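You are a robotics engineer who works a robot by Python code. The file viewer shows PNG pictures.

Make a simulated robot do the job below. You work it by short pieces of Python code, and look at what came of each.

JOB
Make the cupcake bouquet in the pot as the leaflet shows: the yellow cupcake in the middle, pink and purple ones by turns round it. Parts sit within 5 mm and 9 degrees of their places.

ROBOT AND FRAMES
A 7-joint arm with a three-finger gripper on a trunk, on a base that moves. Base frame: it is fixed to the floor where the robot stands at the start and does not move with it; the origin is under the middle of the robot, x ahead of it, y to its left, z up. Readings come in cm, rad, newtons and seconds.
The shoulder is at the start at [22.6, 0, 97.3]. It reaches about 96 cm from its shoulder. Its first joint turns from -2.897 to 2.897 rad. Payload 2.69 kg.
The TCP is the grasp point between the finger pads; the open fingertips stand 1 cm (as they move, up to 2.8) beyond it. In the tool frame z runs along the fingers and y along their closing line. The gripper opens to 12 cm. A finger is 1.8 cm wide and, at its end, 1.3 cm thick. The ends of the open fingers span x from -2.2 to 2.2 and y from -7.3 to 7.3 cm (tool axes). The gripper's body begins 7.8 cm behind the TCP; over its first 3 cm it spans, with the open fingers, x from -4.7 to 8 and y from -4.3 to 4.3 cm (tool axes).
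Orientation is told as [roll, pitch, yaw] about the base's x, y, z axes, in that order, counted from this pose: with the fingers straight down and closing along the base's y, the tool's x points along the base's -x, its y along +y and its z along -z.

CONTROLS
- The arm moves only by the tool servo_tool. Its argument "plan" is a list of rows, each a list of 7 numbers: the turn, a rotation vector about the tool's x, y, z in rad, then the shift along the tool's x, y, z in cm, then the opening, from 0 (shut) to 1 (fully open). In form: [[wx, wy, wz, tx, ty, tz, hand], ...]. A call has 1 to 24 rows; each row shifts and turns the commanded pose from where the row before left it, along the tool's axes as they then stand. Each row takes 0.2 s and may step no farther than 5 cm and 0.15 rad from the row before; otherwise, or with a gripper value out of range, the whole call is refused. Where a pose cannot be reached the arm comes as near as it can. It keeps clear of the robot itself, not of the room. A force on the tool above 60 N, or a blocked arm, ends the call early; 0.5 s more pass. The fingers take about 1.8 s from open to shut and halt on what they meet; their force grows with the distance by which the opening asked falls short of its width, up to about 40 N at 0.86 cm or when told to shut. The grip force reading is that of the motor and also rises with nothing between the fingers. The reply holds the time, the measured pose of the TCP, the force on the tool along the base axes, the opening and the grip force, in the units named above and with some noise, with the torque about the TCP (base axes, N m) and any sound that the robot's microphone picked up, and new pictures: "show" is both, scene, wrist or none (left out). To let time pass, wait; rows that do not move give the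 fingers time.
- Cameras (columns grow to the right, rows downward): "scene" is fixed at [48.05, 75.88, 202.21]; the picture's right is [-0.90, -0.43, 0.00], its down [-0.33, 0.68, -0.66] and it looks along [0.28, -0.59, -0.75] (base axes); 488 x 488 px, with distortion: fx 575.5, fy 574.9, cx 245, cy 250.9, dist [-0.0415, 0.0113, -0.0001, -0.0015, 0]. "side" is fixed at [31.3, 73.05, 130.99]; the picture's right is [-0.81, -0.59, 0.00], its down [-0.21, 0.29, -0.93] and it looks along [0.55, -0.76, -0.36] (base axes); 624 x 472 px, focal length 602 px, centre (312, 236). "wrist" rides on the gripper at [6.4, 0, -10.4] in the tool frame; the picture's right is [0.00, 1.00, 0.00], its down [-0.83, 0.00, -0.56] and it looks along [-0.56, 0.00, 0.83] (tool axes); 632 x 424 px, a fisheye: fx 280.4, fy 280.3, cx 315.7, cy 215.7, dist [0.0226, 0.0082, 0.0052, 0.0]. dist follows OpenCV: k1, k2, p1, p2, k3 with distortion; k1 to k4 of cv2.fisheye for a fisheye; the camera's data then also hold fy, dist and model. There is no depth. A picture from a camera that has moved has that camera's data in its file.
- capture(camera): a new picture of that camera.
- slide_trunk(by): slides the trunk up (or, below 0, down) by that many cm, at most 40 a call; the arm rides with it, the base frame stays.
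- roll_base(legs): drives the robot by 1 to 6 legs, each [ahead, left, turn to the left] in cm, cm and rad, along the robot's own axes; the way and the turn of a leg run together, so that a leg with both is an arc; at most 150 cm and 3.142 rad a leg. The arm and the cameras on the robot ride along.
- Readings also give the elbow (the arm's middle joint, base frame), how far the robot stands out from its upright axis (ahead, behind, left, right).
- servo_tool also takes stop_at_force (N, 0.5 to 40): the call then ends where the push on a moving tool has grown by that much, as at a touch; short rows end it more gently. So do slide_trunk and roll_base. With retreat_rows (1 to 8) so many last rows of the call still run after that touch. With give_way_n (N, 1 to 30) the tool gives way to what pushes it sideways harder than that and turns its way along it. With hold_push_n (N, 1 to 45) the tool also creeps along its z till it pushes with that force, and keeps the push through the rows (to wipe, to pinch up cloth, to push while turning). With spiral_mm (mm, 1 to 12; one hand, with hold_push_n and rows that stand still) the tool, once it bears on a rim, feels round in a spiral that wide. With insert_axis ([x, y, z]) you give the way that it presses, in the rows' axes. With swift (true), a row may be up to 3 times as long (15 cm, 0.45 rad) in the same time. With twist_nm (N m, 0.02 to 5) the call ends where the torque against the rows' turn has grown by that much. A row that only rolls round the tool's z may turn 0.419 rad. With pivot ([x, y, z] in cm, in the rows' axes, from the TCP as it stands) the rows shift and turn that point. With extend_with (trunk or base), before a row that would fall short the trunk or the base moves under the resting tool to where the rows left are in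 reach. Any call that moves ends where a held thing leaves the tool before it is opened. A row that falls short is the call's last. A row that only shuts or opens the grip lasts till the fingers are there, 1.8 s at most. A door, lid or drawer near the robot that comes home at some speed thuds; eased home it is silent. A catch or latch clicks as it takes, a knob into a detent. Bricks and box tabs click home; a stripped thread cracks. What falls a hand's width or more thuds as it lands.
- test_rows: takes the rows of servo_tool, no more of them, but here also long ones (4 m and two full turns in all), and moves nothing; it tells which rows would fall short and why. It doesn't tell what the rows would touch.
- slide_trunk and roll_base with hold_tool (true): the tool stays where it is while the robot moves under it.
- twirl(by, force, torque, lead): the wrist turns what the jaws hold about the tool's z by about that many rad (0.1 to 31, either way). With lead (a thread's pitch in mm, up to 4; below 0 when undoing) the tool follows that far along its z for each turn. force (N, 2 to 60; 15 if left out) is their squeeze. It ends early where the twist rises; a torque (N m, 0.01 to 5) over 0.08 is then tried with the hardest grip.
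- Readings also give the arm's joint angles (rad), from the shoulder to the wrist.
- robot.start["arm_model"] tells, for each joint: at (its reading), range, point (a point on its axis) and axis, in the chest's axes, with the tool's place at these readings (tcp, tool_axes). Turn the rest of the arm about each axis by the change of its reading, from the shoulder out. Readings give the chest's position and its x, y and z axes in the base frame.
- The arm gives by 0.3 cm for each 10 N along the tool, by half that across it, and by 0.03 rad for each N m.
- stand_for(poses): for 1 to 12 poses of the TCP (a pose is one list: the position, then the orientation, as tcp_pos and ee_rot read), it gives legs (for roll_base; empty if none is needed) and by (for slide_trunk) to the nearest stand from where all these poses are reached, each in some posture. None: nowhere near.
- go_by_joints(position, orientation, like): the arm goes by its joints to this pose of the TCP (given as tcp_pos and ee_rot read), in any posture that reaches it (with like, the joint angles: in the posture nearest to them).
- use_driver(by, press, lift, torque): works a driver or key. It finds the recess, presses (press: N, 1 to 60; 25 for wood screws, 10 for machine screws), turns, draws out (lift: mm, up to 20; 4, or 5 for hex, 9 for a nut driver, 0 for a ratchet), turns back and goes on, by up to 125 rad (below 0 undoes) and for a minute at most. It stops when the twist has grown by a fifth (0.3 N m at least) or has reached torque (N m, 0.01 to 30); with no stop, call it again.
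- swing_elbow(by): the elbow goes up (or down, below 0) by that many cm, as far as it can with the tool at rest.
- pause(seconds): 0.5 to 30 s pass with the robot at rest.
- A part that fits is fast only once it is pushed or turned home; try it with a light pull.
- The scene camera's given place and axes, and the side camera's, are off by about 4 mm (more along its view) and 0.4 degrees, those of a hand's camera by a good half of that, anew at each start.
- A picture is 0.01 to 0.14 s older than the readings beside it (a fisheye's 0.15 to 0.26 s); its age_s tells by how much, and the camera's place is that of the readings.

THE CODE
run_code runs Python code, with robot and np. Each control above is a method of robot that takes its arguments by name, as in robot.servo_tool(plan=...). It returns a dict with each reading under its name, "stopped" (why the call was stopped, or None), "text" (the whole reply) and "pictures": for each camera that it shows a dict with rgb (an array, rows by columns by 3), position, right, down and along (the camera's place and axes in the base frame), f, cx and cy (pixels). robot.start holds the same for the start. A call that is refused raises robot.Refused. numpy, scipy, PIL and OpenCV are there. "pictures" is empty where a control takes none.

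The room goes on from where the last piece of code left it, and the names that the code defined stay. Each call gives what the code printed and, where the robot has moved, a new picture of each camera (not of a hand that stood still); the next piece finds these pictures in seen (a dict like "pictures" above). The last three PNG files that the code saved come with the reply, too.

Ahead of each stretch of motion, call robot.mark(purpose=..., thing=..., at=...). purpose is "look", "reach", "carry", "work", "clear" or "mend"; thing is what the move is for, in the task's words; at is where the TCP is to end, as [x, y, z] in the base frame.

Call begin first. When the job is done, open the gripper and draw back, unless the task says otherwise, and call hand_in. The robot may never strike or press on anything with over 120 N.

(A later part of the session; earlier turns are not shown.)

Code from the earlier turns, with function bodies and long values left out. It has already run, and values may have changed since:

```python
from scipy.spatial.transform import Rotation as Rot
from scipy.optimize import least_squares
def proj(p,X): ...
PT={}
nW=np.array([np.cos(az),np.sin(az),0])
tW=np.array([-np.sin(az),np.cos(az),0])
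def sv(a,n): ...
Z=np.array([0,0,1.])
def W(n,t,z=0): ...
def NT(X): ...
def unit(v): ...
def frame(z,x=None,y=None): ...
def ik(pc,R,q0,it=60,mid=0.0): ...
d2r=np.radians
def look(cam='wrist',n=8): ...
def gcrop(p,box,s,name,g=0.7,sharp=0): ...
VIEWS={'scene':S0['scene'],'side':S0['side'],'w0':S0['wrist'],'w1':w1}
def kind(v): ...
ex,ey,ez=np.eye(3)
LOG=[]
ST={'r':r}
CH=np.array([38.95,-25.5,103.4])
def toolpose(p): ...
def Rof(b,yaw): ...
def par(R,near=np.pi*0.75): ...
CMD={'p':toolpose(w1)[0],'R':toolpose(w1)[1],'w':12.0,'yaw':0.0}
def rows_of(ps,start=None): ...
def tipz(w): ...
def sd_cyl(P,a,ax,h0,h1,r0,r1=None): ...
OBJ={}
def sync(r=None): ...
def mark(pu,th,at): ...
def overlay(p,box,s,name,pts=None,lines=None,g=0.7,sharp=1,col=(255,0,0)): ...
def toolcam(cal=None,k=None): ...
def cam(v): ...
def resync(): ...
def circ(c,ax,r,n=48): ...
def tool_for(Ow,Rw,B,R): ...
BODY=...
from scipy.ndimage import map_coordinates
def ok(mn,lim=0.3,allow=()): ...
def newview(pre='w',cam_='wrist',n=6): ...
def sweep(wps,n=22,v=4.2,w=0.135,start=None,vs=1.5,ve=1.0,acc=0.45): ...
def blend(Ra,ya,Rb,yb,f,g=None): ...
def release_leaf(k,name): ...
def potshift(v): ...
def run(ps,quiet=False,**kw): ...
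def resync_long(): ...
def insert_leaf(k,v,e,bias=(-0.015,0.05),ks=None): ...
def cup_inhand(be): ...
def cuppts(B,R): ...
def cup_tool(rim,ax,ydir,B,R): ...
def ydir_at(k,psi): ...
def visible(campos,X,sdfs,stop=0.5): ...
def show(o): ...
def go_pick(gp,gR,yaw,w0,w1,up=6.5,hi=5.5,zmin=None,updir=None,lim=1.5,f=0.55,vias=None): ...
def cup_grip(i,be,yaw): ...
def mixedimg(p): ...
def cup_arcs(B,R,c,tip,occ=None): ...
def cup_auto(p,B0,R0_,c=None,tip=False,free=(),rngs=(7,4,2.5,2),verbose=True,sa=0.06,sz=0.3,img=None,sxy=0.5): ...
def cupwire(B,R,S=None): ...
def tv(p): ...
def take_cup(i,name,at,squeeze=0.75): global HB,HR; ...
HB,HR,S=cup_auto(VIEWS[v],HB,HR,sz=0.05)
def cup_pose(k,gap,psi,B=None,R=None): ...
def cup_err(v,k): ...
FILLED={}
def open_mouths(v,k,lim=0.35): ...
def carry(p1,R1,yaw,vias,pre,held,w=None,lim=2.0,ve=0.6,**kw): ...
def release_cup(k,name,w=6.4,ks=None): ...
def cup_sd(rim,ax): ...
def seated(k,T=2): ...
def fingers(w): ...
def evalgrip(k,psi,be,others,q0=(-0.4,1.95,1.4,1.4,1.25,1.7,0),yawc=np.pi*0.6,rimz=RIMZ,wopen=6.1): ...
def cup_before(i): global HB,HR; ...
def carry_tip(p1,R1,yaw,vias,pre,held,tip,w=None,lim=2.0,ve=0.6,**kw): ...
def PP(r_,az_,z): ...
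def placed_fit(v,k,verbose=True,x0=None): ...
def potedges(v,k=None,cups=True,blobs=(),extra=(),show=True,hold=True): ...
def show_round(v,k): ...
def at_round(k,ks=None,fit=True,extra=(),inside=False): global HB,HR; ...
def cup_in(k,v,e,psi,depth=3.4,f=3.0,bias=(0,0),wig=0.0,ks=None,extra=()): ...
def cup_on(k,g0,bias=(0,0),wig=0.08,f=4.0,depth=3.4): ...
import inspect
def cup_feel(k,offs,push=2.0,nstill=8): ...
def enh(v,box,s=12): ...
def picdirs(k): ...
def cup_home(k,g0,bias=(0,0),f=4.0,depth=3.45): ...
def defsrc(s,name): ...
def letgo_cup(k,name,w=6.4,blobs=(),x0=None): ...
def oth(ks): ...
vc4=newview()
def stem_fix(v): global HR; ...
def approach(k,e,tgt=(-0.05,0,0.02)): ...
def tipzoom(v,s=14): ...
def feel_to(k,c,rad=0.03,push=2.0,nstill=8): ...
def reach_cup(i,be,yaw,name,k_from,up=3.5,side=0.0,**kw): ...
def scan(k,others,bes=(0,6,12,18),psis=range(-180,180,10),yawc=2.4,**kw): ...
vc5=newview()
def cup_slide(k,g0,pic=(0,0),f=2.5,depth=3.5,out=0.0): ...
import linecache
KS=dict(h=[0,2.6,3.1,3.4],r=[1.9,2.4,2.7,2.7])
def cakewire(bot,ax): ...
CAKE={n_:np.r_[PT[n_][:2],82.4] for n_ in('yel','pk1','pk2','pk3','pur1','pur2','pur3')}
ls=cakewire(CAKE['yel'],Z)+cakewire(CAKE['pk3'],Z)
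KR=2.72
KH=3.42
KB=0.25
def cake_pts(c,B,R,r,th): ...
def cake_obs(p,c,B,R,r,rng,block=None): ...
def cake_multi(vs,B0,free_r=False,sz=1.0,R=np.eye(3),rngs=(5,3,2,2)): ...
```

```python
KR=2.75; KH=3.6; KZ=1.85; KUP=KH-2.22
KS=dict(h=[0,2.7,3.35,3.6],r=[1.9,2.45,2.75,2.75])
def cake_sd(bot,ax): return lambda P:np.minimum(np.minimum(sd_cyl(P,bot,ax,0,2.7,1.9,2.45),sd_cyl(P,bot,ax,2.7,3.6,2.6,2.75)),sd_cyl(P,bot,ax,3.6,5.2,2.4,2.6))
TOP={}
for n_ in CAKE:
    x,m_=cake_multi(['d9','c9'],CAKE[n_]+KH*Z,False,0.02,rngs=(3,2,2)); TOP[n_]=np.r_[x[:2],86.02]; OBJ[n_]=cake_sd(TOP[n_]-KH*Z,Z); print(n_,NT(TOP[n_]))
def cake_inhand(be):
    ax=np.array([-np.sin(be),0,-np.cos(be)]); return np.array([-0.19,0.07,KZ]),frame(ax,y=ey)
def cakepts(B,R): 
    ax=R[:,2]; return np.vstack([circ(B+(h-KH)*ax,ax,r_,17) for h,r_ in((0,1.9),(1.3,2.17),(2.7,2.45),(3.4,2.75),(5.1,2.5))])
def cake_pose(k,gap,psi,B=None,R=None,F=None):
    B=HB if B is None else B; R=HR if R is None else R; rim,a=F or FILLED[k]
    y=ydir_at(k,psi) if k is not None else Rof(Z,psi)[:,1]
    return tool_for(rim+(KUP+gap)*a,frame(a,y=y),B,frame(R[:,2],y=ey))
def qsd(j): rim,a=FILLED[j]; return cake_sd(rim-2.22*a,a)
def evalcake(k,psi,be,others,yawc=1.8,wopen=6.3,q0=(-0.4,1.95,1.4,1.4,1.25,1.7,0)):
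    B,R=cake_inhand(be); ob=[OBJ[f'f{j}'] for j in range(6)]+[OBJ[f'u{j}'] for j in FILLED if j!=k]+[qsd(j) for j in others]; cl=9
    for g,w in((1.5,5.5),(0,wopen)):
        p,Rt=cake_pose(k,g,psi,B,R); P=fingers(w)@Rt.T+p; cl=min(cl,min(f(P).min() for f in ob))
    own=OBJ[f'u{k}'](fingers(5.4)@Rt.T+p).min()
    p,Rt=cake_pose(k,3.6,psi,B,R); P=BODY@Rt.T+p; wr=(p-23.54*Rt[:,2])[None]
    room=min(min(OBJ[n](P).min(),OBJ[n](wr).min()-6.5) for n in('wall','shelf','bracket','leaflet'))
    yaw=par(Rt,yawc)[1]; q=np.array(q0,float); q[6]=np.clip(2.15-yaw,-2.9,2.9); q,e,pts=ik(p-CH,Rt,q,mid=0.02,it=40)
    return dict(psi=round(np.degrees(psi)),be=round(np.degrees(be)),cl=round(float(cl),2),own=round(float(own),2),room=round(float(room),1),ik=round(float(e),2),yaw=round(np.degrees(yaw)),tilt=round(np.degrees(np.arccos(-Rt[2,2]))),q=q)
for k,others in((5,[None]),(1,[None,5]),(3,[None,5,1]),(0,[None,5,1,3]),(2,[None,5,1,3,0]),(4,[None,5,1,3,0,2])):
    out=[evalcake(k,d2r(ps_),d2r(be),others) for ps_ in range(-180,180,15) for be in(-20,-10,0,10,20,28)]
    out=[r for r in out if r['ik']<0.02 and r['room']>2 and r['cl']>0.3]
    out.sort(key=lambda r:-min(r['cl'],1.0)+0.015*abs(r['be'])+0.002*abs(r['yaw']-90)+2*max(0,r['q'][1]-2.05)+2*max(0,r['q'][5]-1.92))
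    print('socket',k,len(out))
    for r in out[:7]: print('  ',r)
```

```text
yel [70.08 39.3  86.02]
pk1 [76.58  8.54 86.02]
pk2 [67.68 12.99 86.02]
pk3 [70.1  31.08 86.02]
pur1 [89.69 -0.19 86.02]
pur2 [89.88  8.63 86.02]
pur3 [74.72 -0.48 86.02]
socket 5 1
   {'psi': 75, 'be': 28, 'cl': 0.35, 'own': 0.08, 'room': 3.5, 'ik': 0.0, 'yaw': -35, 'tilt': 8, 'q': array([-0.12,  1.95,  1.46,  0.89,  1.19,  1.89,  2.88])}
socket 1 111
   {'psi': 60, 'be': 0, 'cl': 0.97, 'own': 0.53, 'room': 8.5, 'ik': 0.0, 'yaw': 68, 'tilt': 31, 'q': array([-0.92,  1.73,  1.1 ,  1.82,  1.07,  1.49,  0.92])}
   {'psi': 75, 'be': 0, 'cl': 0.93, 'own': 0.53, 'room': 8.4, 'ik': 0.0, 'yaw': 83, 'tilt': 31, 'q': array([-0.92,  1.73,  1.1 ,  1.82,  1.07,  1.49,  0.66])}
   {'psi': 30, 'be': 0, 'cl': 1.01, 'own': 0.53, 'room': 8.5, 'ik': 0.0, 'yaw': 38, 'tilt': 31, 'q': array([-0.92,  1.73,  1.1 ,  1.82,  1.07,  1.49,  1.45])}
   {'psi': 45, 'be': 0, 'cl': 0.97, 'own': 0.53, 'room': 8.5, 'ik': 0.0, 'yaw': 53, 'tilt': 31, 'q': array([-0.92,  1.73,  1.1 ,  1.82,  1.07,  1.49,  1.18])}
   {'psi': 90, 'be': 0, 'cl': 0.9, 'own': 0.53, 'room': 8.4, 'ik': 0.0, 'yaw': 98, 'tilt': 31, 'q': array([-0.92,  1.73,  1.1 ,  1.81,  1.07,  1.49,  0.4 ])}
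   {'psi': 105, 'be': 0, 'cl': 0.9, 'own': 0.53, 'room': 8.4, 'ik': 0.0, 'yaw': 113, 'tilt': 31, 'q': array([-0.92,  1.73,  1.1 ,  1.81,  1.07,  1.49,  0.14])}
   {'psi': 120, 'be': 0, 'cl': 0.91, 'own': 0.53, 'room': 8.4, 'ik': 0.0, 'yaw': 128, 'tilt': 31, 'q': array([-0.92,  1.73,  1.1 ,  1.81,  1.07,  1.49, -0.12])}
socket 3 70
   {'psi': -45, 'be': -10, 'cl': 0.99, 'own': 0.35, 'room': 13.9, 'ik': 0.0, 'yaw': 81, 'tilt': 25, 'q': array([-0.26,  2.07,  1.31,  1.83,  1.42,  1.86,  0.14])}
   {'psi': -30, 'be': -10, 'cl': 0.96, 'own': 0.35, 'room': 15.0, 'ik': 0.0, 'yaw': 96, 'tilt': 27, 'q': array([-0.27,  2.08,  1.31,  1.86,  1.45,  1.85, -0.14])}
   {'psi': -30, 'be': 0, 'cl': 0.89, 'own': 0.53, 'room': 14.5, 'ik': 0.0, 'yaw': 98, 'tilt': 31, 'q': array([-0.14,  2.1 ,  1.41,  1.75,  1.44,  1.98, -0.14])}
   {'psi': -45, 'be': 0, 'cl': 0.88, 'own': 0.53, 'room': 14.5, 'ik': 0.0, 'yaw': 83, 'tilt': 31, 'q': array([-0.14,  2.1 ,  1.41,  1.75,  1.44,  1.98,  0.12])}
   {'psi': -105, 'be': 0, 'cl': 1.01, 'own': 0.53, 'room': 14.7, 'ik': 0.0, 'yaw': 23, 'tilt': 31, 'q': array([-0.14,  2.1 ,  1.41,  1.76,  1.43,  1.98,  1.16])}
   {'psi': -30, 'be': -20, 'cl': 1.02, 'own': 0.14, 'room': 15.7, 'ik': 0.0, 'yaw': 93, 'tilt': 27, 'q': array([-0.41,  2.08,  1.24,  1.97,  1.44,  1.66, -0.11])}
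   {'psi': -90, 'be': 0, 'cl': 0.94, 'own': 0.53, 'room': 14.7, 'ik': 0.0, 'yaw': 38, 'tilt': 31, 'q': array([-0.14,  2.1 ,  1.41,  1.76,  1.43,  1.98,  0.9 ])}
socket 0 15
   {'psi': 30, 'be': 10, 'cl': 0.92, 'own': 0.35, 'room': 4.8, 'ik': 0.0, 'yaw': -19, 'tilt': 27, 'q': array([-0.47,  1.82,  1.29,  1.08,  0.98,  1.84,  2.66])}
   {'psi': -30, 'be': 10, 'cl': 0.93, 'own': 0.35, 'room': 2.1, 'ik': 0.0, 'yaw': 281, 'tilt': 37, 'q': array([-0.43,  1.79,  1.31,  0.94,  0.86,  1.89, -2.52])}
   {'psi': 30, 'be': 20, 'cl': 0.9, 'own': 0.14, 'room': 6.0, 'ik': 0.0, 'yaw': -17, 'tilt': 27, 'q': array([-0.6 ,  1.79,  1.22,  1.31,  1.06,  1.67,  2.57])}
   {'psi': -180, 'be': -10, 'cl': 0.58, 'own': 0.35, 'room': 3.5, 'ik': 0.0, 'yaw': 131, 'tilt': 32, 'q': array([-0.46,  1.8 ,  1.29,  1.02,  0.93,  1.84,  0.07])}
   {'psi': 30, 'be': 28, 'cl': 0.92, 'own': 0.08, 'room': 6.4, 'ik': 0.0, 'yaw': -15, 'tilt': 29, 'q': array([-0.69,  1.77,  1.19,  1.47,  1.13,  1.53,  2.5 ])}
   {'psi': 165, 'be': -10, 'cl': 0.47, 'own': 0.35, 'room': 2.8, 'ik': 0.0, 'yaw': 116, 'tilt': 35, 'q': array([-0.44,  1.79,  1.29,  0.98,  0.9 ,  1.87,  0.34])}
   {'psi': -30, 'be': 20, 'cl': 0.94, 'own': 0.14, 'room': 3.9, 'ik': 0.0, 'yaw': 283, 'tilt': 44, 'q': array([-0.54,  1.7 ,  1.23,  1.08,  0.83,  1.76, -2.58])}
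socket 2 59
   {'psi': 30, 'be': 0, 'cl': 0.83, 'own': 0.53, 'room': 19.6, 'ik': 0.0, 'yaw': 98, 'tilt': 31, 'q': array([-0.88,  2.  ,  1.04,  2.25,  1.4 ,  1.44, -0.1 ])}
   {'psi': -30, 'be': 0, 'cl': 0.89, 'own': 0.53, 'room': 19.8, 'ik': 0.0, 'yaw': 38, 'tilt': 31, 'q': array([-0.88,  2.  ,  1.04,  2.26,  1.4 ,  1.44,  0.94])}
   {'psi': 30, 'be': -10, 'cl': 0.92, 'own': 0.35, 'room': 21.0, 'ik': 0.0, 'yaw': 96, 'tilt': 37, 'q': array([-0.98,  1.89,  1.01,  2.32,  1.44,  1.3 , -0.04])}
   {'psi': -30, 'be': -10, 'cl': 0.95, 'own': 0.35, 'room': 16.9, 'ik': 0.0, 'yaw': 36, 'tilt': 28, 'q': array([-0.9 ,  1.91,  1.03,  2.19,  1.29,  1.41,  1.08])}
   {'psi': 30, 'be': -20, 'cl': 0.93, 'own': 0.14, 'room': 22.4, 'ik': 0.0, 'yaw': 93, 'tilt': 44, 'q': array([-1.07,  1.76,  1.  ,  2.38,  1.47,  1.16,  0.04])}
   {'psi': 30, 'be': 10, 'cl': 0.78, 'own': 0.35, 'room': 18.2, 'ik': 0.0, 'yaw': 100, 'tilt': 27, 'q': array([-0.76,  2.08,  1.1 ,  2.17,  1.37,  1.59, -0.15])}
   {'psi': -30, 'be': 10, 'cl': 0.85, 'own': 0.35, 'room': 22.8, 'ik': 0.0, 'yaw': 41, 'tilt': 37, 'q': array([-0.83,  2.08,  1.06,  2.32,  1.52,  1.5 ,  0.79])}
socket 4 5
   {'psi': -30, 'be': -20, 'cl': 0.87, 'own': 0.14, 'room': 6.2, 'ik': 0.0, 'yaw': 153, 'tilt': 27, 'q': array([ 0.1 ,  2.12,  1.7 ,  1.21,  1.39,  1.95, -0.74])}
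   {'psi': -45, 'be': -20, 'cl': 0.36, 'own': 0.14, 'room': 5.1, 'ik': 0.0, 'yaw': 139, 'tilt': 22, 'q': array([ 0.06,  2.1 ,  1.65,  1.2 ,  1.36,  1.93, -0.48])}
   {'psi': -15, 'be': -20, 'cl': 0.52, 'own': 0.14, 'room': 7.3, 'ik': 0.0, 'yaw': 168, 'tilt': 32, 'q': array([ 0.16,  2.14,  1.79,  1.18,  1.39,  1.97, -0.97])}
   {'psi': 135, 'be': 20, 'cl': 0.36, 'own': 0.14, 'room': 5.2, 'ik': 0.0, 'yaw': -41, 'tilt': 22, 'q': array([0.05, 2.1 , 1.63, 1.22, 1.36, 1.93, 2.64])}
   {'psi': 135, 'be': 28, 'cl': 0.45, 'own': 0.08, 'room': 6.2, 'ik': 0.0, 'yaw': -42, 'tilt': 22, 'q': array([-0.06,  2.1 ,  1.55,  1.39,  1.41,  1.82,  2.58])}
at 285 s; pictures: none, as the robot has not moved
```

```python
def evalcake(k,psi,be,others,yawc=1.8,wopen=6.2,q0=(-0.4,1.95,1.4,1.4,1.25,1.7,0),G=3.0,kz=None,dt=0):
    B,R=cake_inhand(be); B[2]=kz or KZ; obn=[f'f{j}' for j in range(6)]+[f'u{j}' for j in FILLED if j!=k]; ob=[OBJ[n_] for n_ in obn]+[qsd(j) for j in others]; obn+=[f'q{j}' for j in others]; cl=(9,'')
    for g,w in((1.5,5.5),(0,wopen)):
        p,Rt=cake_pose(k,g,psi,B,R); P=fingers(w)@Rt.T+p; cl=min(cl,min((f(P).min(),n_) for f,n_ in zip(ob,obn)))
    own=OBJ[f'u{k}'](fingers(5.4)@Rt.T+p).min()
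    yaw=par(Rt,yawc)[1]; q=np.array(q0,float); q[6]=np.clip(2.15-yaw,-2.9,2.9); qs,e0,pts=ik(p-CH,Rt,q,mid=0.02,it=40)
    p,Rt=cake_pose(k,G,psi,B,R); P=BODY@Rt.T+p; wr=(p-23.54*Rt[:,2])[None]
    room=min(min(OBJ[n](P).min(),OBJ[n](wr).min()-6.5) for n in('wall','shelf','bracket','leaflet'))
    q,e,pts=ik(p-CH,Rt,qs,mid=0.02,it=40)
    return dict(psi=round(np.degrees(psi)),be=round(np.degrees(be)),cl=round(float(cl[0]),2),by=cl[1],own=round(float(own),2),room=round(float(room),1),ik0=round(float(e0),2),ik=round(float(e),2),yaw=round(np.degrees(yaw)),tilt=round(np.degrees(np.arccos(-Rt[2,2]))),q=q)
for psi_,sg_ in[(p_,1) for p_ in(55,65,75,85,95,105,115,125)]+[(p_,-1) for p_ in(-55,-65,-75,-85,-95,-105,-115,-125)]:
    for be in(20,28):
        print(evalcake(5,d2r(psi_),sg_*d2r(be),[None],kz=1.95))
```

```text
{'psi': 55, 'be': 20, 'cl': 0.81, 'by': 'u4', 'own': 0.21, 'room': -0.1, 'ik0': 5.1, 'ik': 6.39, 'yaw': -54, 'tilt': 18, 'q': array([-0.18,  1.77,  1.18,  1.07,  1.28,  2.  ,  2.9 ])}
{'psi': 55, 'be': 28, 'cl': 0.71, 'by': 'u4', 'own': 0.07, 'room': 2.4, 'ik0': 3.46, 'ik': 4.62, 'yaw': -53, 'tilt': 17, 'q': array([-0.2 ,  1.69,  1.04,  1.12,  1.4 ,  1.99,  2.9 ])}
{'psi': 65, 'be': 20, 'cl': 0.7, 'by': 'u4', 'own': 0.21, 'room': 0.9, 'ik0': 1.9, 'ik': 3.42, 'yaw': -45, 'tilt': 15, 'q': array([-0.15,  1.99,  1.59,  0.93,  1.  ,  1.86,  2.98])}
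{'psi': 65, 'be': 28, 'cl': 0.61, 'by': 'u4', 'own': 0.07, 'room': 3.8, 'ik0': 0.0, 'ik': 1.4, 'yaw': -44, 'tilt': 12, 'q': array([-0.2 ,  1.93,  1.43,  1.  ,  1.12,  1.83,  2.97])}
{'psi': 75, 'be': 20, 'cl': 0.49, 'by': 'u0', 'own': 0.21, 'room': 1.7, 'ik0': 0.0, 'ik': 1.61, 'yaw': -36, 'tilt': 12, 'q': array([-0.06,  1.96,  1.55,  0.81,  1.13,  1.96,  2.89])}
{'psi': 75, 'be': 28, 'cl': 0.39, 'by': 'u0', 'own': 0.07, 'room': 3.9, 'ik0': 0.0, 'ik': 0.0, 'yaw': -35, 'tilt': 8, 'q': array([-0.14,  1.94,  1.45,  0.93,  1.19,  1.88,  2.86])}
{'psi': 85, 'be': 20, 'cl': 0.38, 'by': 'u0', 'own': 0.21, 'room': 2.3, 'ik0': 0.0, 'ik': 0.0, 'yaw': -26, 'tilt': 11, 'q': array([0.05, 2.01, 1.73, 0.65, 1.08, 1.99, 2.85])}
{'psi': 85, 'be': 28, 'cl': 0.14, 'by': 'u0', 'own': 0.07, 'room': 3.6, 'ik0': 0.0, 'ik': 0.0, 'yaw': -26, 'tilt': 4, 'q': array([-0.12,  1.97,  1.49,  0.95,  1.22,  1.88,  2.7 ])}
{'psi': 95, 'be': 20, 'cl': 0.38, 'by': 'u0', 'own': 0.21, 'room': 1.0, 'ik0': 0.0, 'ik': 0.0, 'yaw': -17, 'tilt': 11, 'q': array([0.08, 2.02, 1.77, 0.65, 1.1 , 2.  , 2.7 ])}
{'psi': 95, 'be': 28, 'cl': 0.12, 'by': 'u0', 'own': 0.07, 'room': 1.6, 'ik0': 0.0, 'ik': 0.0, 'yaw': -18, 'tilt': 4, 'q': array([-0.09,  1.99,  1.54,  0.94,  1.25,  1.9 ,  2.54])}
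{'psi': 105, 'be': 20, 'cl': 0.46, 'by': 'u0', 'own': 0.21, 'room': -0.3, 'ik0': 0.0, 'ik': 0.0, 'yaw': -8, 'tilt': 12, 'q': array([0.13, 2.04, 1.88, 0.62, 1.07, 2.  , 2.57])}
{'psi': 105, 'be': 28, 'cl': 0.21, 'by': 'u0', 'own': 0.07, 'room': 1.6, 'ik0': 0.0, 'ik': 0.0, 'yaw': -9, 'tilt': 8, 'q': array([-0.04,  2.01,  1.6 ,  0.91,  1.28,  1.93,  2.4 ])}
{'psi': 115, 'be': 20, 'cl': 0.6, 'by': 'u0', 'own': 0.21, 'room': -0.1, 'ik0': 0.0, 'ik': 0.0, 'yaw': 1, 'tilt': 15, 'q': array([0.21, 2.07, 2.09, 0.55, 0.97, 2.  , 2.46])}
{'psi': 115, 'be': 28, 'cl': 0.32, 'by': 'u0', 'own': 0.07, 'room': 1.8, 'ik0': 0.0, 'ik': 0.0, 'yaw': 0, 'tilt': 12, 'q': array([0.02, 2.02, 1.66, 0.86, 1.3 , 1.97, 2.27])}
{'psi': 125, 'be': 20, 'cl': 0.89, 'by': 'u0', 'own': 0.21, 'room': 0.0, 'ik0': 0.0, 'ik': 0.0, 'yaw': 10, 'tilt': 18, 'q': array([0.34, 2.09, 2.48, 0.44, 0.72, 2.01, 2.4 ])}
{'psi': 125, 'be': 28, 'cl': 0.68, 'by': 'u0', 'own': 0.07, 'room': 2.0, 'ik0': 0.0, 'ik': 0.0, 'yaw': 9, 'tilt': 17, 'q': array([0.11, 2.06, 1.82, 0.79, 1.25, 1.98, 2.17])}
{'psi': -55, 'be': -20, 'cl': 0.92, 'by': 'u0', 'own': 0.21, 'room': -0.2, 'ik0': 0.0, 'ik': 0.16, 'yaw': 190, 'tilt': 18, 'q': array([ 0.33,  2.09,  2.48,  0.44,  0.73,  2.  , -0.73])}
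{'psi': -55, 'be': -28, 'cl': 0.83, 'by': 'u0', 'own': 0.07, 'room': 1.7, 'ik0': 0.0, 'ik': 0.0, 'yaw': 189, 'tilt': 17, 'q': array([ 0.11,  2.06,  1.83,  0.77,  1.25,  1.98, -0.96])}
{'psi': -65, 'be': -20, 'cl': 0.82, 'by': 'u0', 'own': 0.21, 'room': -0.3, 'ik0': 0.0, 'ik': 0.0, 'yaw': 181, 'tilt': 15, 'q': array([ 0.23,  2.07,  2.12,  0.51,  0.95,  2.01, -0.65])}
{'psi': -65, 'be': -28, 'cl': 0.73, 'by': 'u0', 'own': 0.07, 'room': 1.6, 'ik0': 0.0, 'ik': 0.0, 'yaw': 180, 'tilt': 12, 'q': array([ 0.03,  2.02,  1.67,  0.84,  1.3 ,  1.97, -0.85])}
{'psi': -75, 'be': -20, 'cl': 0.38, 'by': 'u4', 'own': 0.21, 'room': -0.4, 'ik0': 0.0, 'ik': 0.0, 'yaw': 172, 'tilt': 12, 'q': array([ 0.15,  2.04,  1.92,  0.58,  1.05,  2.  , -0.55])}
{'psi': -75, 'be': -28, 'cl': 0.26, 'by': 'u4', 'own': 0.07, 'room': 1.3, 'ik0': 0.0, 'ik': 0.0, 'yaw': 171, 'tilt': 8, 'q': array([-0.03,  2.01,  1.61,  0.89,  1.28,  1.93, -0.72])}
{'psi': -85, 'be': -20, 'cl': 0.25, 'by': 'u4', 'own': 0.21, 'room': 1.1, 'ik0': 0.0, 'ik': 0.0, 'yaw': 163, 'tilt': 11, 'q': array([ 0.1 ,  2.02,  1.8 ,  0.61,  1.09,  2.  , -0.42])}
{'psi': -85, 'be': -28, 'cl': 0.06, 'by': 'u4', 'own': 0.07, 'room': 1.6, 'ik0': 0.0, 'ik': 0.0, 'yaw': 162, 'tilt': 4, 'q': array([-0.07,  2.  ,  1.56,  0.92,  1.25,  1.9 , -0.58])}
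{'psi': -95, 'be': -20, 'cl': 0.25, 'by': 'u4', 'own': 0.21, 'room': 1.5, 'ik0': 0.0, 'ik': 0.0, 'yaw': 154, 'tilt': 11, 'q': array([ 0.07,  2.01,  1.78,  0.61,  1.06,  1.99, -0.26])}
{'psi': -95, 'be': -28, 'cl': -0.0, 'by': 'u4', 'own': 0.07, 'room': 3.4, 'ik0': 0.0, 'ik': 0.0, 'yaw': 154, 'tilt': 4, 'q': array([-0.11,  1.98,  1.52,  0.92,  1.21,  1.88, -0.42])}
{'psi': -105, 'be': -20, 'cl': 0.34, 'by': 'u4', 'own': 0.21, 'room': 1.3, 'ik0': 0.0, 'ik': 0.0, 'yaw': 144, 'tilt': 12, 'q': array([ 0.06,  2.  ,  1.76,  0.59,  1.02,  1.99, -0.09])}
{'psi': -105, 'be': -28, 'cl': 0.11, 'by': 'u4', 'own': 0.07, 'room': 3.2, 'ik0': 0.0, 'ik': 0.0, 'yaw': 145, 'tilt': 8, 'q': array([-0.13,  1.96,  1.49,  0.9 ,  1.17,  1.87, -0.26])}
{'psi': -115, 'be': -20, 'cl': 0.5, 'by': 'u4', 'own': 0.21, 'room': 0.5, 'ik0': 0.0, 'ik': 0.0, 'yaw': 135, 'tilt': 15, 'q': array([0.07, 1.99, 1.77, 0.53, 0.97, 2.  , 0.09])}
{'psi': -115, 'be': -28, 'cl': 0.2, 'by': 'u4', 'own': 0.07, 'room': 3.0, 'ik0': 0.0, 'ik': 0.0, 'yaw': 136, 'tilt': 12, 'q': array([-0.13,  1.93,  1.47,  0.86,  1.12,  1.87, -0.08])}
{'psi': -125, 'be': -20, 'cl': 0.79, 'by': 'u4', 'own': 0.21, 'room': -0.4, 'ik0': 0.0, 'ik': 0.0, 'yaw': 126, 'tilt': 18, 'q': array([0.13, 2.01, 2.01, 0.43, 0.74, 2.  , 0.33])}
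{'psi': -125, 'be': -28, 'cl': 0.61, 'by': 'u4', 'own': 0.07, 'room': 2.1, 'ik0': 0.0, 'ik': 0.0, 'yaw': 127, 'tilt': 17, 'q': array([-0.12,  1.91,  1.46,  0.79,  1.08,  1.9 ,  0.1 ])}
at 285 s; pictures: none, as the robot has not moved
```

```python
for k,others,L in((0,[None,5,1,3],[(p_,b_) for p_ in(20,30,40,135,145,155,180,-150,-140) for b_ in(-20,-10,10,20)]),(4,[None,5,1,3,0,2],[(p_,b_) for p_ in(-40,-30,-20,20,30,40,140,150,160,-150) for b_ in(-28,-20,20,28)])):
    print('socket',k)
    for p_,b_ in L:
        r=evalcake(k,d2r(p_),d2r(b_),others,kz=1.9)
        if r['ik']<0.3 and r['cl']>0.3 and r['room']>1: print(r)
for p_ in(112,118,122,126): print(evalcake(5,d2r(p_),d2r(27),[None],kz=1.95))
for p_ in(40,50,60,-60,-90): 
    for b_ in(-10,0,10): print(3,evalcake(3,d2r(p_),d2r(b_),[None,5,1],kz=1.85))
```

```text
socket 0
{'psi': 20, 'be': 10, 'cl': 0.69, 'by': 'qNone', 'own': 0.4, 'room': 4.8, 'ik0': 0.0, 'ik': 0.0, 'yaw': -29, 'tilt': 29, 'q': array([-0.48,  1.79,  1.26,  1.1 ,  0.99,  1.84,  2.82])}
{'psi': 20, 'be': 20, 'cl': 0.73, 'by': 'qNone', 'own': 0.17, 'room': 7.2, 'ik0': 0.0, 'ik': 0.0, 'yaw': -27, 'tilt': 30, 'q': array([-0.61,  1.74,  1.19,  1.32,  1.06,  1.66,  2.73])}
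{'psi': 30, 'be': 10, 'cl': 0.96, 'by': 'q5', 'own': 0.4, 'room': 5.0, 'ik0': 0.0, 'ik': 0.0, 'yaw': -19, 'tilt': 27, 'q': array([-0.47,  1.81,  1.29,  1.1 ,  0.99,  1.83,  2.65])}
{'psi': 30, 'be': 20, 'cl': 0.95, 'by': 'q5', 'own': 0.17, 'room': 6.4, 'ik0': 0.0, 'ik': 0.0, 'yaw': -17, 'tilt': 27, 'q': array([-0.6 ,  1.78,  1.22,  1.33,  1.07,  1.66,  2.56])}
{'psi': 40, 'be': 10, 'cl': 0.49, 'by': 'q5', 'own': 0.4, 'room': 5.1, 'ik0': 0.0, 'ik': 0.0, 'yaw': -10, 'tilt': 25, 'q': array([-0.47,  1.83,  1.31,  1.1 ,  0.99,  1.83,  2.48])}
{'psi': 40, 'be': 20, 'cl': 0.5, 'by': 'q5', 'own': 0.17, 'room': 5.8, 'ik0': 0.0, 'ik': 0.0, 'yaw': -8, 'tilt': 23, 'q': array([-0.58,  1.81,  1.24,  1.32,  1.08,  1.68,  2.39])}
{'psi': 180, 'be': -20, 'cl': 0.61, 'by': 'qNone', 'own': 0.17, 'room': 6.4, 'ik0': 0.0, 'ik': 0.0, 'yaw': 134, 'tilt': 36, 'q': array([-0.6 ,  1.73,  1.21,  1.25,  0.96,  1.65, -0.01])}
{'psi': 180, 'be': -10, 'cl': 0.65, 'by': 'qNone', 'own': 0.4, 'room': 3.7, 'ik0': 0.0, 'ik': 0.0, 'yaw': 131, 'tilt': 32, 'q': array([-0.47,  1.8 ,  1.31,  1.04,  0.92,  1.83,  0.06])}
{'psi': -140, 'be': -20, 'cl': 0.42, 'by': 'q5', 'own': 0.17, 'room': 5.8, 'ik0': 0.0, 'ik': 0.0, 'yaw': 172, 'tilt': 23, 'q': array([-0.58,  1.82,  1.26,  1.31,  1.07,  1.67, -0.74])}
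socket 4
{'psi': -40, 'be': -28, 'cl': 0.61, 'by': 'q5', 'own': 0.08, 'room': 7.0, 'ik0': 0.0, 'ik': 0.0, 'yaw': 142, 'tilt': 24, 'q': array([-0.05,  2.09,  1.56,  1.4 ,  1.45,  1.84, -0.65])}
{'psi': -40, 'be': -20, 'cl': 0.52, 'by': 'q5', 'own': 0.17, 'room': 5.9, 'ik0': 0.0, 'ik': 0.0, 'yaw': 144, 'tilt': 23, 'q': array([ 0.05,  2.1 ,  1.65,  1.23,  1.38,  1.93, -0.58])}
{'psi': -30, 'be': -28, 'cl': 0.97, 'by': 'q5', 'own': 0.08, 'room': 8.1, 'ik0': 0.0, 'ik': 0.0, 'yaw': 151, 'tilt': 29, 'q': array([-0.01,  2.11,  1.6 ,  1.4 ,  1.48,  1.87, -0.82])}
{'psi': -30, 'be': -20, 'cl': 0.92, 'by': 'q5', 'own': 0.17, 'room': 6.7, 'ik0': 0.0, 'ik': 0.0, 'yaw': 153, 'tilt': 27, 'q': array([ 0.08,  2.11,  1.68,  1.23,  1.4 ,  1.95, -0.75])}
{'psi': -20, 'be': -28, 'cl': 0.73, 'by': 'qNone', 'own': 0.08, 'room': 9.1, 'ik0': 0.0, 'ik': 0.0, 'yaw': 161, 'tilt': 33, 'q': array([ 0.04,  2.12,  1.66,  1.39,  1.51,  1.91, -0.98])}
{'psi': -20, 'be': -20, 'cl': 0.73, 'by': 'qNone', 'own': 0.17, 'room': 7.4, 'ik0': 0.0, 'ik': 0.0, 'yaw': 163, 'tilt': 30, 'q': array([ 0.12,  2.12,  1.73,  1.22,  1.42,  1.97, -0.91])}
{'psi': 140, 'be': 20, 'cl': 0.48, 'by': 'q5', 'own': 0.17, 'room': 6.1, 'ik0': 0.0, 'ik': 0.0, 'yaw': -36, 'tilt': 23, 'q': array([0.04, 2.09, 1.63, 1.25, 1.38, 1.94, 2.55])}
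{'psi': 140, 'be': 28, 'cl': 0.41, 'by': 'qNone', 'own': 0.08, 'room': 7.2, 'ik0': 0.0, 'ik': 0.0, 'yaw': -38, 'tilt': 24, 'q': array([-0.06,  2.09,  1.55,  1.42,  1.45,  1.85,  2.48])}
{'psi': 112, 'be': 27, 'cl': 0.3, 'by': 'u0', 'own': 0.09, 'room': 1.5, 'ik0': 0.0, 'ik': 0.0, 'yaw': -3, 'tilt': 11, 'q': array([0.02, 2.02, 1.65, 0.85, 1.29, 1.97, 2.32])}
{'psi': 118, 'be': 27, 'cl': 0.43, 'by': 'u0', 'own': 0.09, 'room': 1.6, 'ik0': 0.0, 'ik': 0.0, 'yaw': 3, 'tilt': 14, 'q': array([0.06, 2.02, 1.69, 0.81, 1.3 , 1.99, 2.25])}
{'psi': 122, 'be': 27, 'cl': 0.59, 'by': 'u0', 'own': 0.09, 'room': 1.7, 'ik0': 0.0, 'ik': 0.0, 'yaw': 6, 'tilt': 16, 'q': array([0.1 , 2.06, 1.81, 0.78, 1.23, 1.98, 2.21])}
{'psi': 126, 'be': 27, 'cl': 0.74, 'by': 'u0', 'own': 0.09, 'room': 1.7, 'ik0': 0.0, 'ik': 0.0, 'yaw': 10, 'tilt': 17, 'q': array([0.13, 2.06, 1.84, 0.75, 1.24, 2.  , 2.17])}
3 {'psi': 40, 'be': -10, 'cl': 0.93, 'by': 'u2', 'own': 0.35, 'room': 18.7, 'ik0': 0.0, 'ik': 0.0, 'yaw': 166, 'tilt': 38, 'q': array([-0.19,  2.12,  1.4 ,  1.91,  1.56,  1.92, -1.42])}
3 {'psi': 40, 'be': 0, 'cl': 1.04, 'by': 'u2', 'own': 0.53, 'room': 14.5, 'ik0': 0.0, 'ik': 0.0, 'yaw': 168, 'tilt': 31, 'q': array([-0.15,  2.11,  1.43,  1.76,  1.43,  1.96, -1.36])}
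3 {'psi': 40, 'be': 10, 'cl': 1.19, 'by': 'u2', 'own': 0.35, 'room': 10.7, 'ik0': 0.0, 'ik': 0.0, 'yaw': 170, 'tilt': 26, 'q': array([-0.11,  2.12,  1.48,  1.61,  1.3 ,  1.99, -1.3 ])}
3 {'psi': 50, 'be': -10, 'cl': 0.85, 'by': 'u2', 'own': 0.35, 'room': 18.9, 'ik0': 0.0, 'ik': 0.0, 'yaw': 176, 'tilt': 39, 'q': array([-0.17,  2.13,  1.42,  1.89,  1.56,  1.94, -1.59])}
3 {'psi': 50, 'be': 0, 'cl': 0.99, 'by': 'u2', 'own': 0.53, 'room': 14.5, 'ik0': 0.0, 'ik': 0.0, 'yaw': 178, 'tilt': 31, 'q': array([-0.15,  2.11,  1.43,  1.76,  1.43,  1.96, -1.53])}
3 {'psi': 50, 'be': 10, 'cl': 1.06, 'by': 'u2', 'own': 0.35, 'room': 10.6, 'ik0': 0.0, 'ik': 0.0, 'yaw': 180, 'tilt': 24, 'q': array([-0.13,  2.11,  1.46,  1.62,  1.3 ,  1.97, -1.48])}
3 {'psi': 60, 'be': -10, 'cl': 0.86, 'by': 'u2', 'own': 0.35, 'room': 18.9, 'ik0': 0.0, 'ik': 0.0, 'yaw': 187, 'tilt': 40, 'q': array([-0.15,  2.14,  1.44,  1.88,  1.55,  1.96, -1.77])}
3 {'psi': 60, 'be': 0, 'cl': 0.99, 'by': 'u2', 'own': 0.53, 'room': 14.6, 'ik0': 0.0, 'ik': 0.0, 'yaw': 188, 'tilt': 31, 'q': array([-0.16,  2.11,  1.43,  1.76,  1.43,  1.96, -1.71])}
3 {'psi': 60, 'be': 10, 'cl': 0.94, 'by': 'u2', 'own': 0.35, 'room': 10.5, 'ik0': 0.0, 'ik': 0.0, 'yaw': 190, 'tilt': 23, 'q': array([-0.16,  2.13,  1.46,  1.64,  1.28,  1.92, -1.64])}
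3 {'psi': -60, 'be': -10, 'cl': 0.79, 'by': 'u4', 'own': 0.35, 'room': 13.0, 'ik0': 0.0, 'ik': 0.0, 'yaw': 67, 'tilt': 23, 'q': array([-0.27,  2.11,  1.35,  1.8 ,  1.36,  1.82,  0.42])}
3 {'psi': -60, 'be': 0, 'cl': 0.84, 'by': 'u4', 'own': 0.53, 'room': 14.7, 'ik0': 0.0, 'ik': 0.0, 'yaw': 68, 'tilt': 31, 'q': array([-0.15,  2.11,  1.43,  1.76,  1.43,  1.96,  0.38])}
3 {'psi': -60, 'be': 10, 'cl': 0.71, 'by': 'u4', 'own': 0.35, 'room': 16.7, 'ik0': 0.0, 'ik': 2.02, 'yaw': 70, 'tilt': 40, 'q': array([-0.07,  2.15,  1.56,  1.75,  1.46,  1.97,  0.36])}
3 {'psi': -90, 'be': -10, 'cl': 0.63, 'by': 'u2', 'own': 0.35, 'room': 11.5, 'ik0': 0.0, 'ik': 0.0, 'yaw': 38, 'tilt': 21, 'q': array([-0.22,  2.11,  1.4 ,  1.72,  1.31,  1.86,  0.96])}
3 {'psi': -90, 'be': 0, 'cl': 0.93, 'by': 'u4', 'own': 0.53, 'room': 14.8, 'ik0': 0.0, 'ik': 0.0, 'yaw': 38, 'tilt': 31, 'q': array([-0.15,  2.11,  1.43,  1.77,  1.43,  1.96,  0.9 ])}
3 {'psi': -90, 'be': 10, 'cl': 1.07, 'by': 'u4', 'own': 0.35, 'room': 18.4, 'ik0': 0.0, 'ik': 0.0, 'yaw': 38, 'tilt': 41, 'q': array([-0.08,  2.15,  1.51,  1.81,  1.51,  2.  ,  0.85])}
at 285 s; pictures: none, as the robot has not moved
```

```python
WB=-0.08*nW+0.25*tW-0.08*Z    # what the hand camera found on the tray, against the fixed cameras
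def cake_grip(n_,be,yaw):
    B,R=cake_inhand(d2r(be)); y=Rof(Z,d2r(yaw))[:,1]; return cup_tool(TOP[n_]+WB,Z,y,B,R)
def finger_block(w):
    from scipy.spatial import cKDTree
    T=cKDTree(fingers(w)); return lambda S:T.query(S)[0].min()>0.45
def cake_auto(p,B0,R0_,w,sz=0.12,sa=0.01,free_r=False,rngs=(7,4,2.5,2),sxy=0.6,verbose=True):
    c=toolcam(); x=np.zeros(6); blk=finger_block(w)
    mk=lambda x:(B0+x[:3],R0_@Rot.from_rotvec([x[3],x[4],0]).as_matrix(),KR+x[5])
    for rng in rngs:
        B,R,r_=mk(x); th,E,nr,wt=cake_obs(p,c,B,R,r_,rng,blk)
        f=lambda x:np.r_[((proj(c,cake_pts(c,*mk(x),th)[0])-E)*nr).sum(1)*wt/0.6,x[:3]/sxy,x[:3]@R0_[:,2]/sz,x[3:5]/sa,x[5]/(0.1 if free_r else 1e-3)]
        s=least_squares(f,x,loss='cauchy',f_scale=1.5 if rng<5 else 4,x_scale=[.1,.1,.1,.01,.01,.1]); x=s.x
    B,R,r_=mk(x)
    if verbose: print('cake top',B,'beta %.1f side %.1f r %.2f'%(np.degrees(np.arctan2(-R[0,2],-R[2,2])),np.degrees(R[1,2]),r_),'n',int((wt>.3).sum()),'med %.2f'%np.median(np.abs(s.fun[:len(th)][wt>.3])*.6))
    return B,R
def cake_lines(B,R): return [circ(B+(h-KH)*R[:,2],R[:,2],r_) for h,r_ in((0,1.9),(3.35,KR),(3.6,KR))]
def cake_before(n_):
    global HB,HR
    v=newview(); p=VIEWS[v]; tp,tR=toolpose(p); B0=tR.T@(TOP[n_]+WB-tp); R0_=frame(tR.T@Z,y=ey)
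    HB,HR=cake_auto(p,B0,R0_,CMD['w']); print('   expected',B0,v)
    overlay(tv(p),(210,70,420,260),4.5,'a.png',lines=cake_lines(HB,HR),g=0.8)
def reach_cake(n_,be,yaw,name,k_from,up=3.5,side=0.0,w1=7.1,hi=4.5,go=True,mix=0.6,**kw):
    gp,gR=cake_grip(n_,be,yaw); ax=FILLED[k_from][1]
    ps,mn=go_pick(gp,gR,d2r(yaw),CMD['w'],w1,up=up,updir=unit(ax+mix*-CMD['R'][:,2]+side*CMD['R'][:,1]),hi=hi,**kw)
    if ok(mn,lim=0.25,allow=(('fing',f'u{k_from}'),('fing',f'q{k_from}'))) and go:
        mark('reach',name,gp); r=run(ps); cake_before(n_); return True
    return ps,mn
ps,mn=reach_cake('yel',0,88,'yellow cupcake',2,up=3.5,mix=0.2,vias=[(W(86,-20,106),0.25),(W(73,20,98),0.75)],go=False,lim=2.5)
print([ (NT(p_['p']).round(1).tolist(),round(p_['w'],1)) for p_ in ps[:6]])
```

```text
speed x1.16
24 rows; ikerr 0.00 q_end [-1.79  1.65  1.47  1.32  1.52  1.69  2.07] margin [0.95 0.11 1.1  0.24 1.32 0.06 0.92] elbow z min 106 near: [('fing-u2', 0.0, 0), ('fing-u1', 0.6, 0), ('fing-uNone', 0.6, 0), ('fing-yel', 0.8, 20), ('fing-f3', 1.3, 0), ('fing-foam', 1.9, 20), ('fing-u3', 2.5, 0)]
[([94.7, -31.7, 102.8], np.float64(6.0)), ([93.0, -31.1, 104.8], np.float64(6.1)), ([90.4, -28.1, 105.5], np.float64(6.4)), ([87.9, -23.9, 105.9], np.float64(6.9)), ([85.8, -19.6, 106.0], np.float64(7.1)), ([83.9, -15.2, 105.8], np.float64(7.1))]
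at 285 s; pictures: none, as the robot has not moved
```

```python
defsrc(inspect.getsource(go_pick).replace("sweep([(a,Rc,w0)]+mids","sweep([((p0+a)/2,Rc,w0),(a,Rc,w0)]+mids"),'gp')
ps,mn=reach_cake('yel',0,88,'yellow cupcake',2,up=3.5,mix=0.2,vias=[(W(86,-20,106),0.25),(W(73,20,98),0.75)],go=False,lim=2.5)
print([ (NT(p_['p']).round(1).tolist(),round(p_['w'],1)) for p_ in ps[:4]],NT(CMD['p']))
if mn[('fing','u2')][0]>0.03 and mn[('fing','uNone')][0]>0.3: print(reach_cake('yel',0,88,'yellow cupcake',2,up=3.5,mix=0.2,vias=[(W(86,-20,106),0.25),(W(73,20,98),0.75)]))
```

```text
speed x1.16
24 rows; ikerr 0.00 q_end [-1.79  1.65  1.47  1.32  1.52  1.69  2.07] margin [0.95 0.11 1.1  0.24 1.32 0.06 0.92] elbow z min 106 near: [('fing-u2', 0.1, 0), ('fing-u1', 0.6, 0), ('fing-uNone', 0.7, 0), ('fing-yel', 0.8, 20), ('fing-f3', 1.2, 0), ('fing-foam', 1.9, 20)]
[([94.6, -31.6, 102.8], np.float64(6.0)), ([93.0, -31.1, 104.8], np.float64(6.1)), ([90.4, -28.1, 105.5], np.float64(6.4)), ([87.9, -23.9, 105.9], np.float64(6.9))] [ 95.3  -31.69 101.46]
speed x1.16
24 rows; ikerr 0.00 q_end [-1.79  1.65  1.47  1.32  1.52  1.69  2.07] margin [0.95 0.11 1.1  0.24 1.32 0.06 0.92] elbow z min 106 near: [('fing-u2', 0.1, 0), ('fing-u1', 0.6, 0), ('fing-uNone', 0.7, 0), ('fing-yel', 0.8, 20), ('fing-f3', 1.2, 0)]
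t 289.9 stop:  | tcp [69.89 39.38 87.69] F [0.5, 0.0, -0.1] w 7.12 gf 0.0 q [-1.8   1.66  1.47  1.32  1.51  1.69  2.08] el [ 42.53  15.91 106.57] trunk 0.2
    ['mean force: [0.1, 0.65, 0.07]']
    off cmd (n,t,z) [-0.12  0.09 -0.08] deg [-0.04  0.08 -0.08]
    servo err [-0.12  0.09 -0.08] [-0.04  0.08 -0.08]
cake top [-0.06 -0.26  1.67] beta 0.2 side -0.0 r 2.75 n 63 med 0.15
   expected [-0.09 -0.04  1.77] w66
True
at 290 s; pictures: scene, wrist, side, a.png
```

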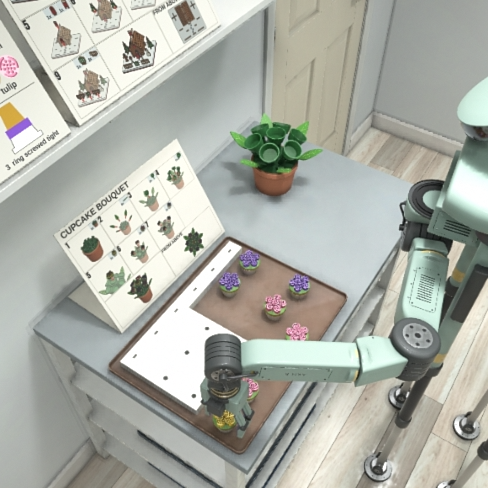

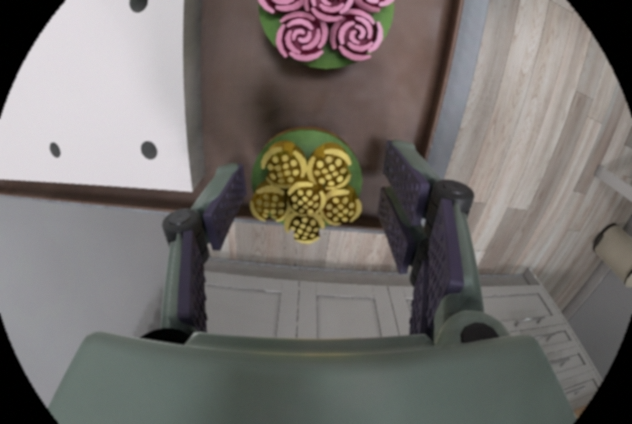

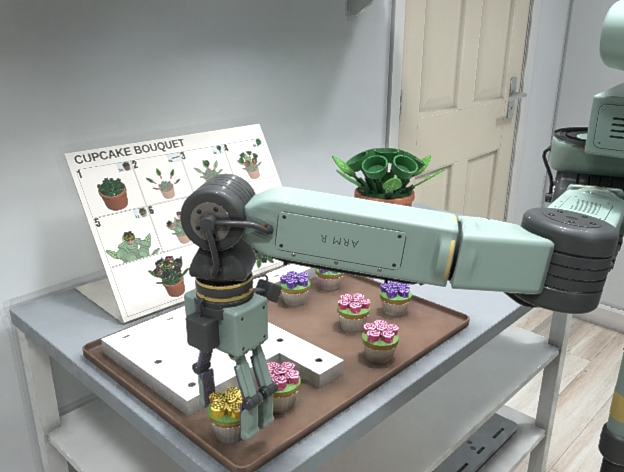

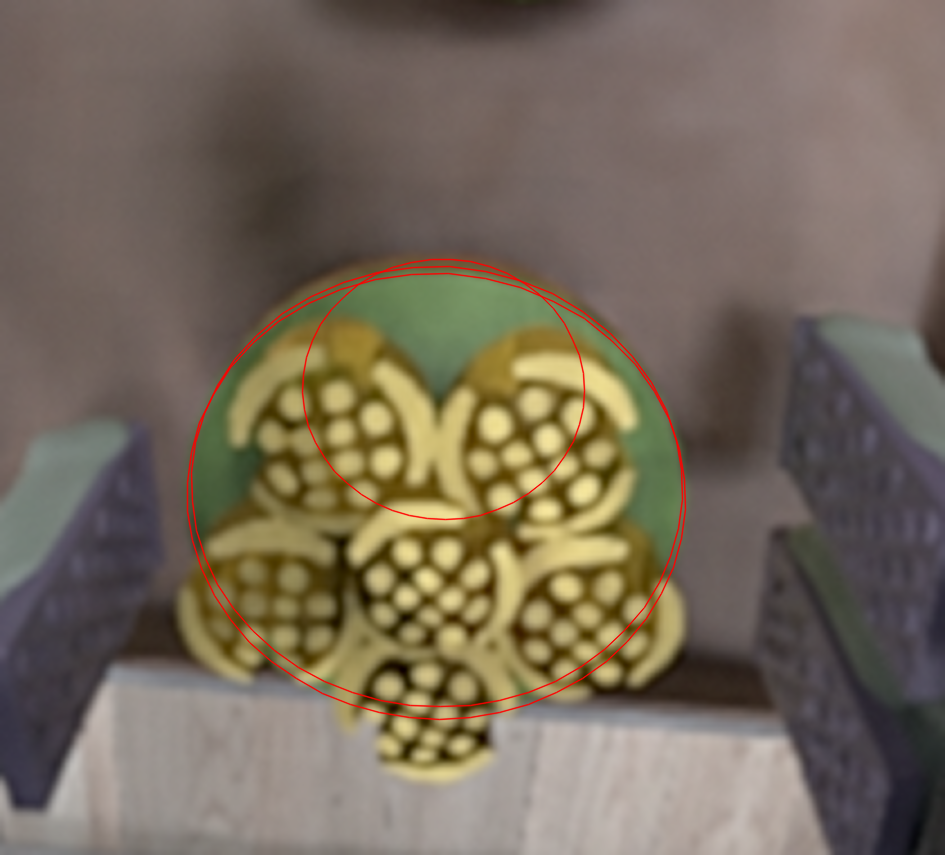

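```python
def grip_cake(n_,wc=5.15):
    global HB,HR
    resync(); d=HB-np.array([-0.19,0.09,KZ]); d=d if np.linalg.norm(d[:2])>0.1 or abs(d[2])>0.15 else d*0
    p0=CMD['p'].copy(); R_=CMD['R']; w0=CMD['w']
    ps=[dict(CMD,p=p0+R_@d,w=w) for w in([w0-0.3,w0-0.8] if d.any() else [w0-0.7])+[5.75,wc,wc,wc]]
    run(ps,quiet=True); HB=HB-R_.T@(ST['p']-p0)
    r=ST['r']; print('grip',r['grip_width'],r['grip_force'],'F',r['contact_force'],r['text'].split('mean force:')[1][:22] if 'mean force' in r['text'] else '')
    v=newview(); HB,HR=cake_auto(VIEWS[v],HB,HR,5.45,sz=0.06,rngs=(4,2.5,2))
    overlay(tv(VIEWS[v]),(210,70,420,260),4.5,'a.png',lines=cake_lines(HB,HR),g=0.8); return r
r=grip_cake('yel')
```

```text
grip 5.13 1.2 F [0.6, 0.4, -0.6]  [-0.17, -0.18, -0.04]
cake top [-0.32  0.11  2.17] beta 0.0 side -0.2 r 2.75 n 41 med 0.14
at 292 s; pictures: scene, wrist, side, a.png
```

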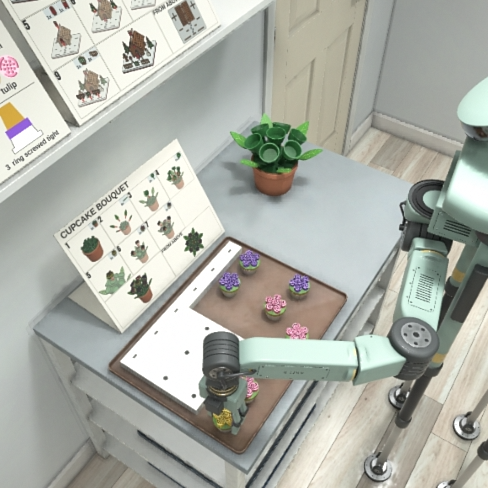

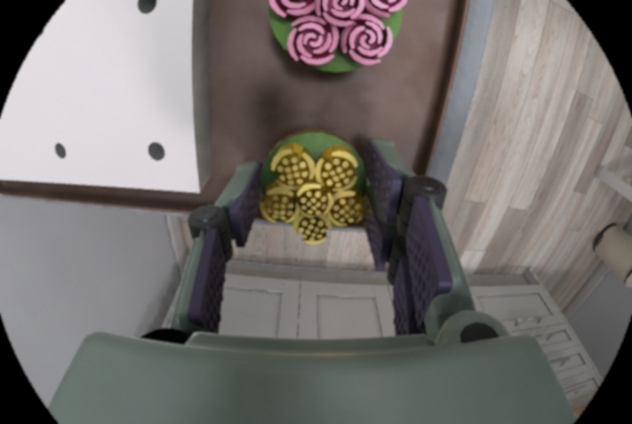

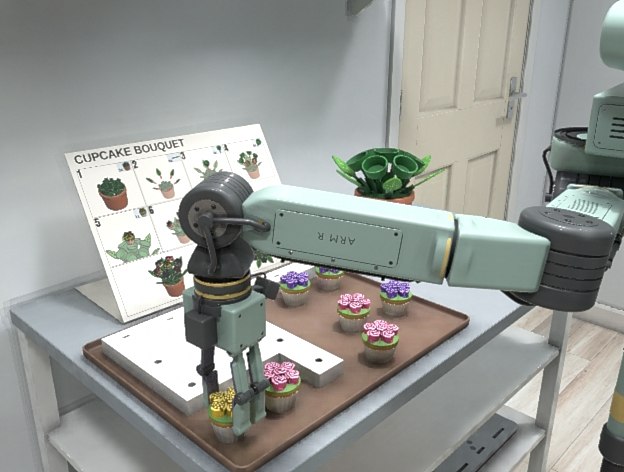

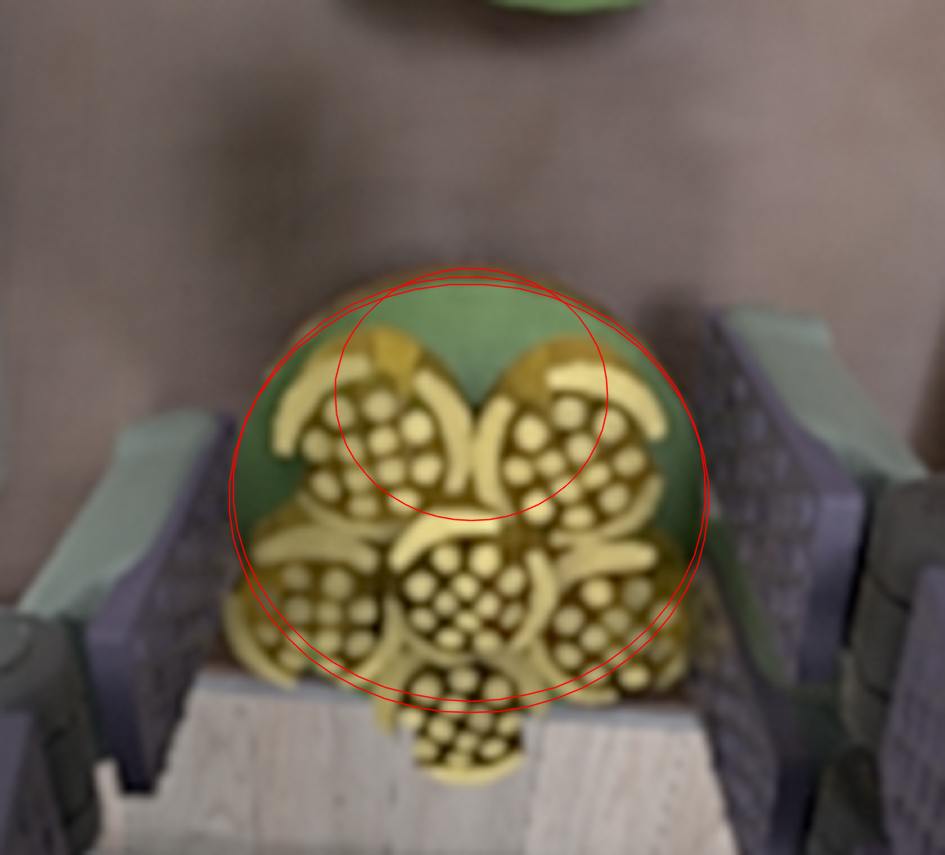

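```python
print(NT(ST['p']),ST['r']['tcp_pos'],NT(CMD['p']))
vd=newview('d','side',12)
tp,tR=sync()
fl=[np.array([[x_,y_,2.72] for x_,y_ in((-2.39,2.7),(2.01,2.7),(2.01,4.0),(-2.39,4.0),(-2.39,2.7))])@tR.T+tp,np.array([[x_,y_,2.72] for x_,y_ in((-1.09,-2.55),(.71,-2.55),(.71,-3.85),(-1.09,-3.85),(-1.09,-2.55))])@tR.T+tp]
sv(np.hstack([gcrop(cam(vd),(185,365,285,455),7,None,sharp=1,g=0.7),overlay(cam(vd),(185,365,285,455),7,None,lines=fl+cakewire(TOP['yel']-KH*Z,Z))]),'a.png')
print([(l['grip_width'],l['grip_force']) for l in LOG[-40:]])
```

```text
[70.36 39.25 87.82] [74.98, 29.37, 87.74] [70.34 39.36 87.89]
[(5.49, 26.9), (5.49, 26.8), (6.38, 0.0), (6.77, 0.1), (5.48, 30.3), (5.48, 30.1), (5.48, 23.7), (5.48, 24.3), (5.48, 24.1), (5.48, 24.5), (5.48, 23.8), (6.34, 0.1), (6.76, 0.0), (5.46, 24.5), (5.46, 23.8), (5.46, 24.2), (5.46, 24.1), (5.46, 23.9), (5.46, 23.8), (6.37, 0.0), (6.83, 0.1), (5.5, 27.6), (5.5, 27.7), (5.5, 24.1), (5.5, 24.0), (6.38, 0.0), (6.86, 0.1), (5.5, 28.5), (5.5, 27.7), (5.5, 28.2), (5.5, 28.1), (6.37, 0.0), (6.75, 0.1), (5.51, 31.4), (5.51, 31.2), (5.51, 31.2), (5.51, 31.6), (6.06, 0.1), (7.12, 0.0), (5.13, 1.2)]
at 292 s; pictures: a.png
```

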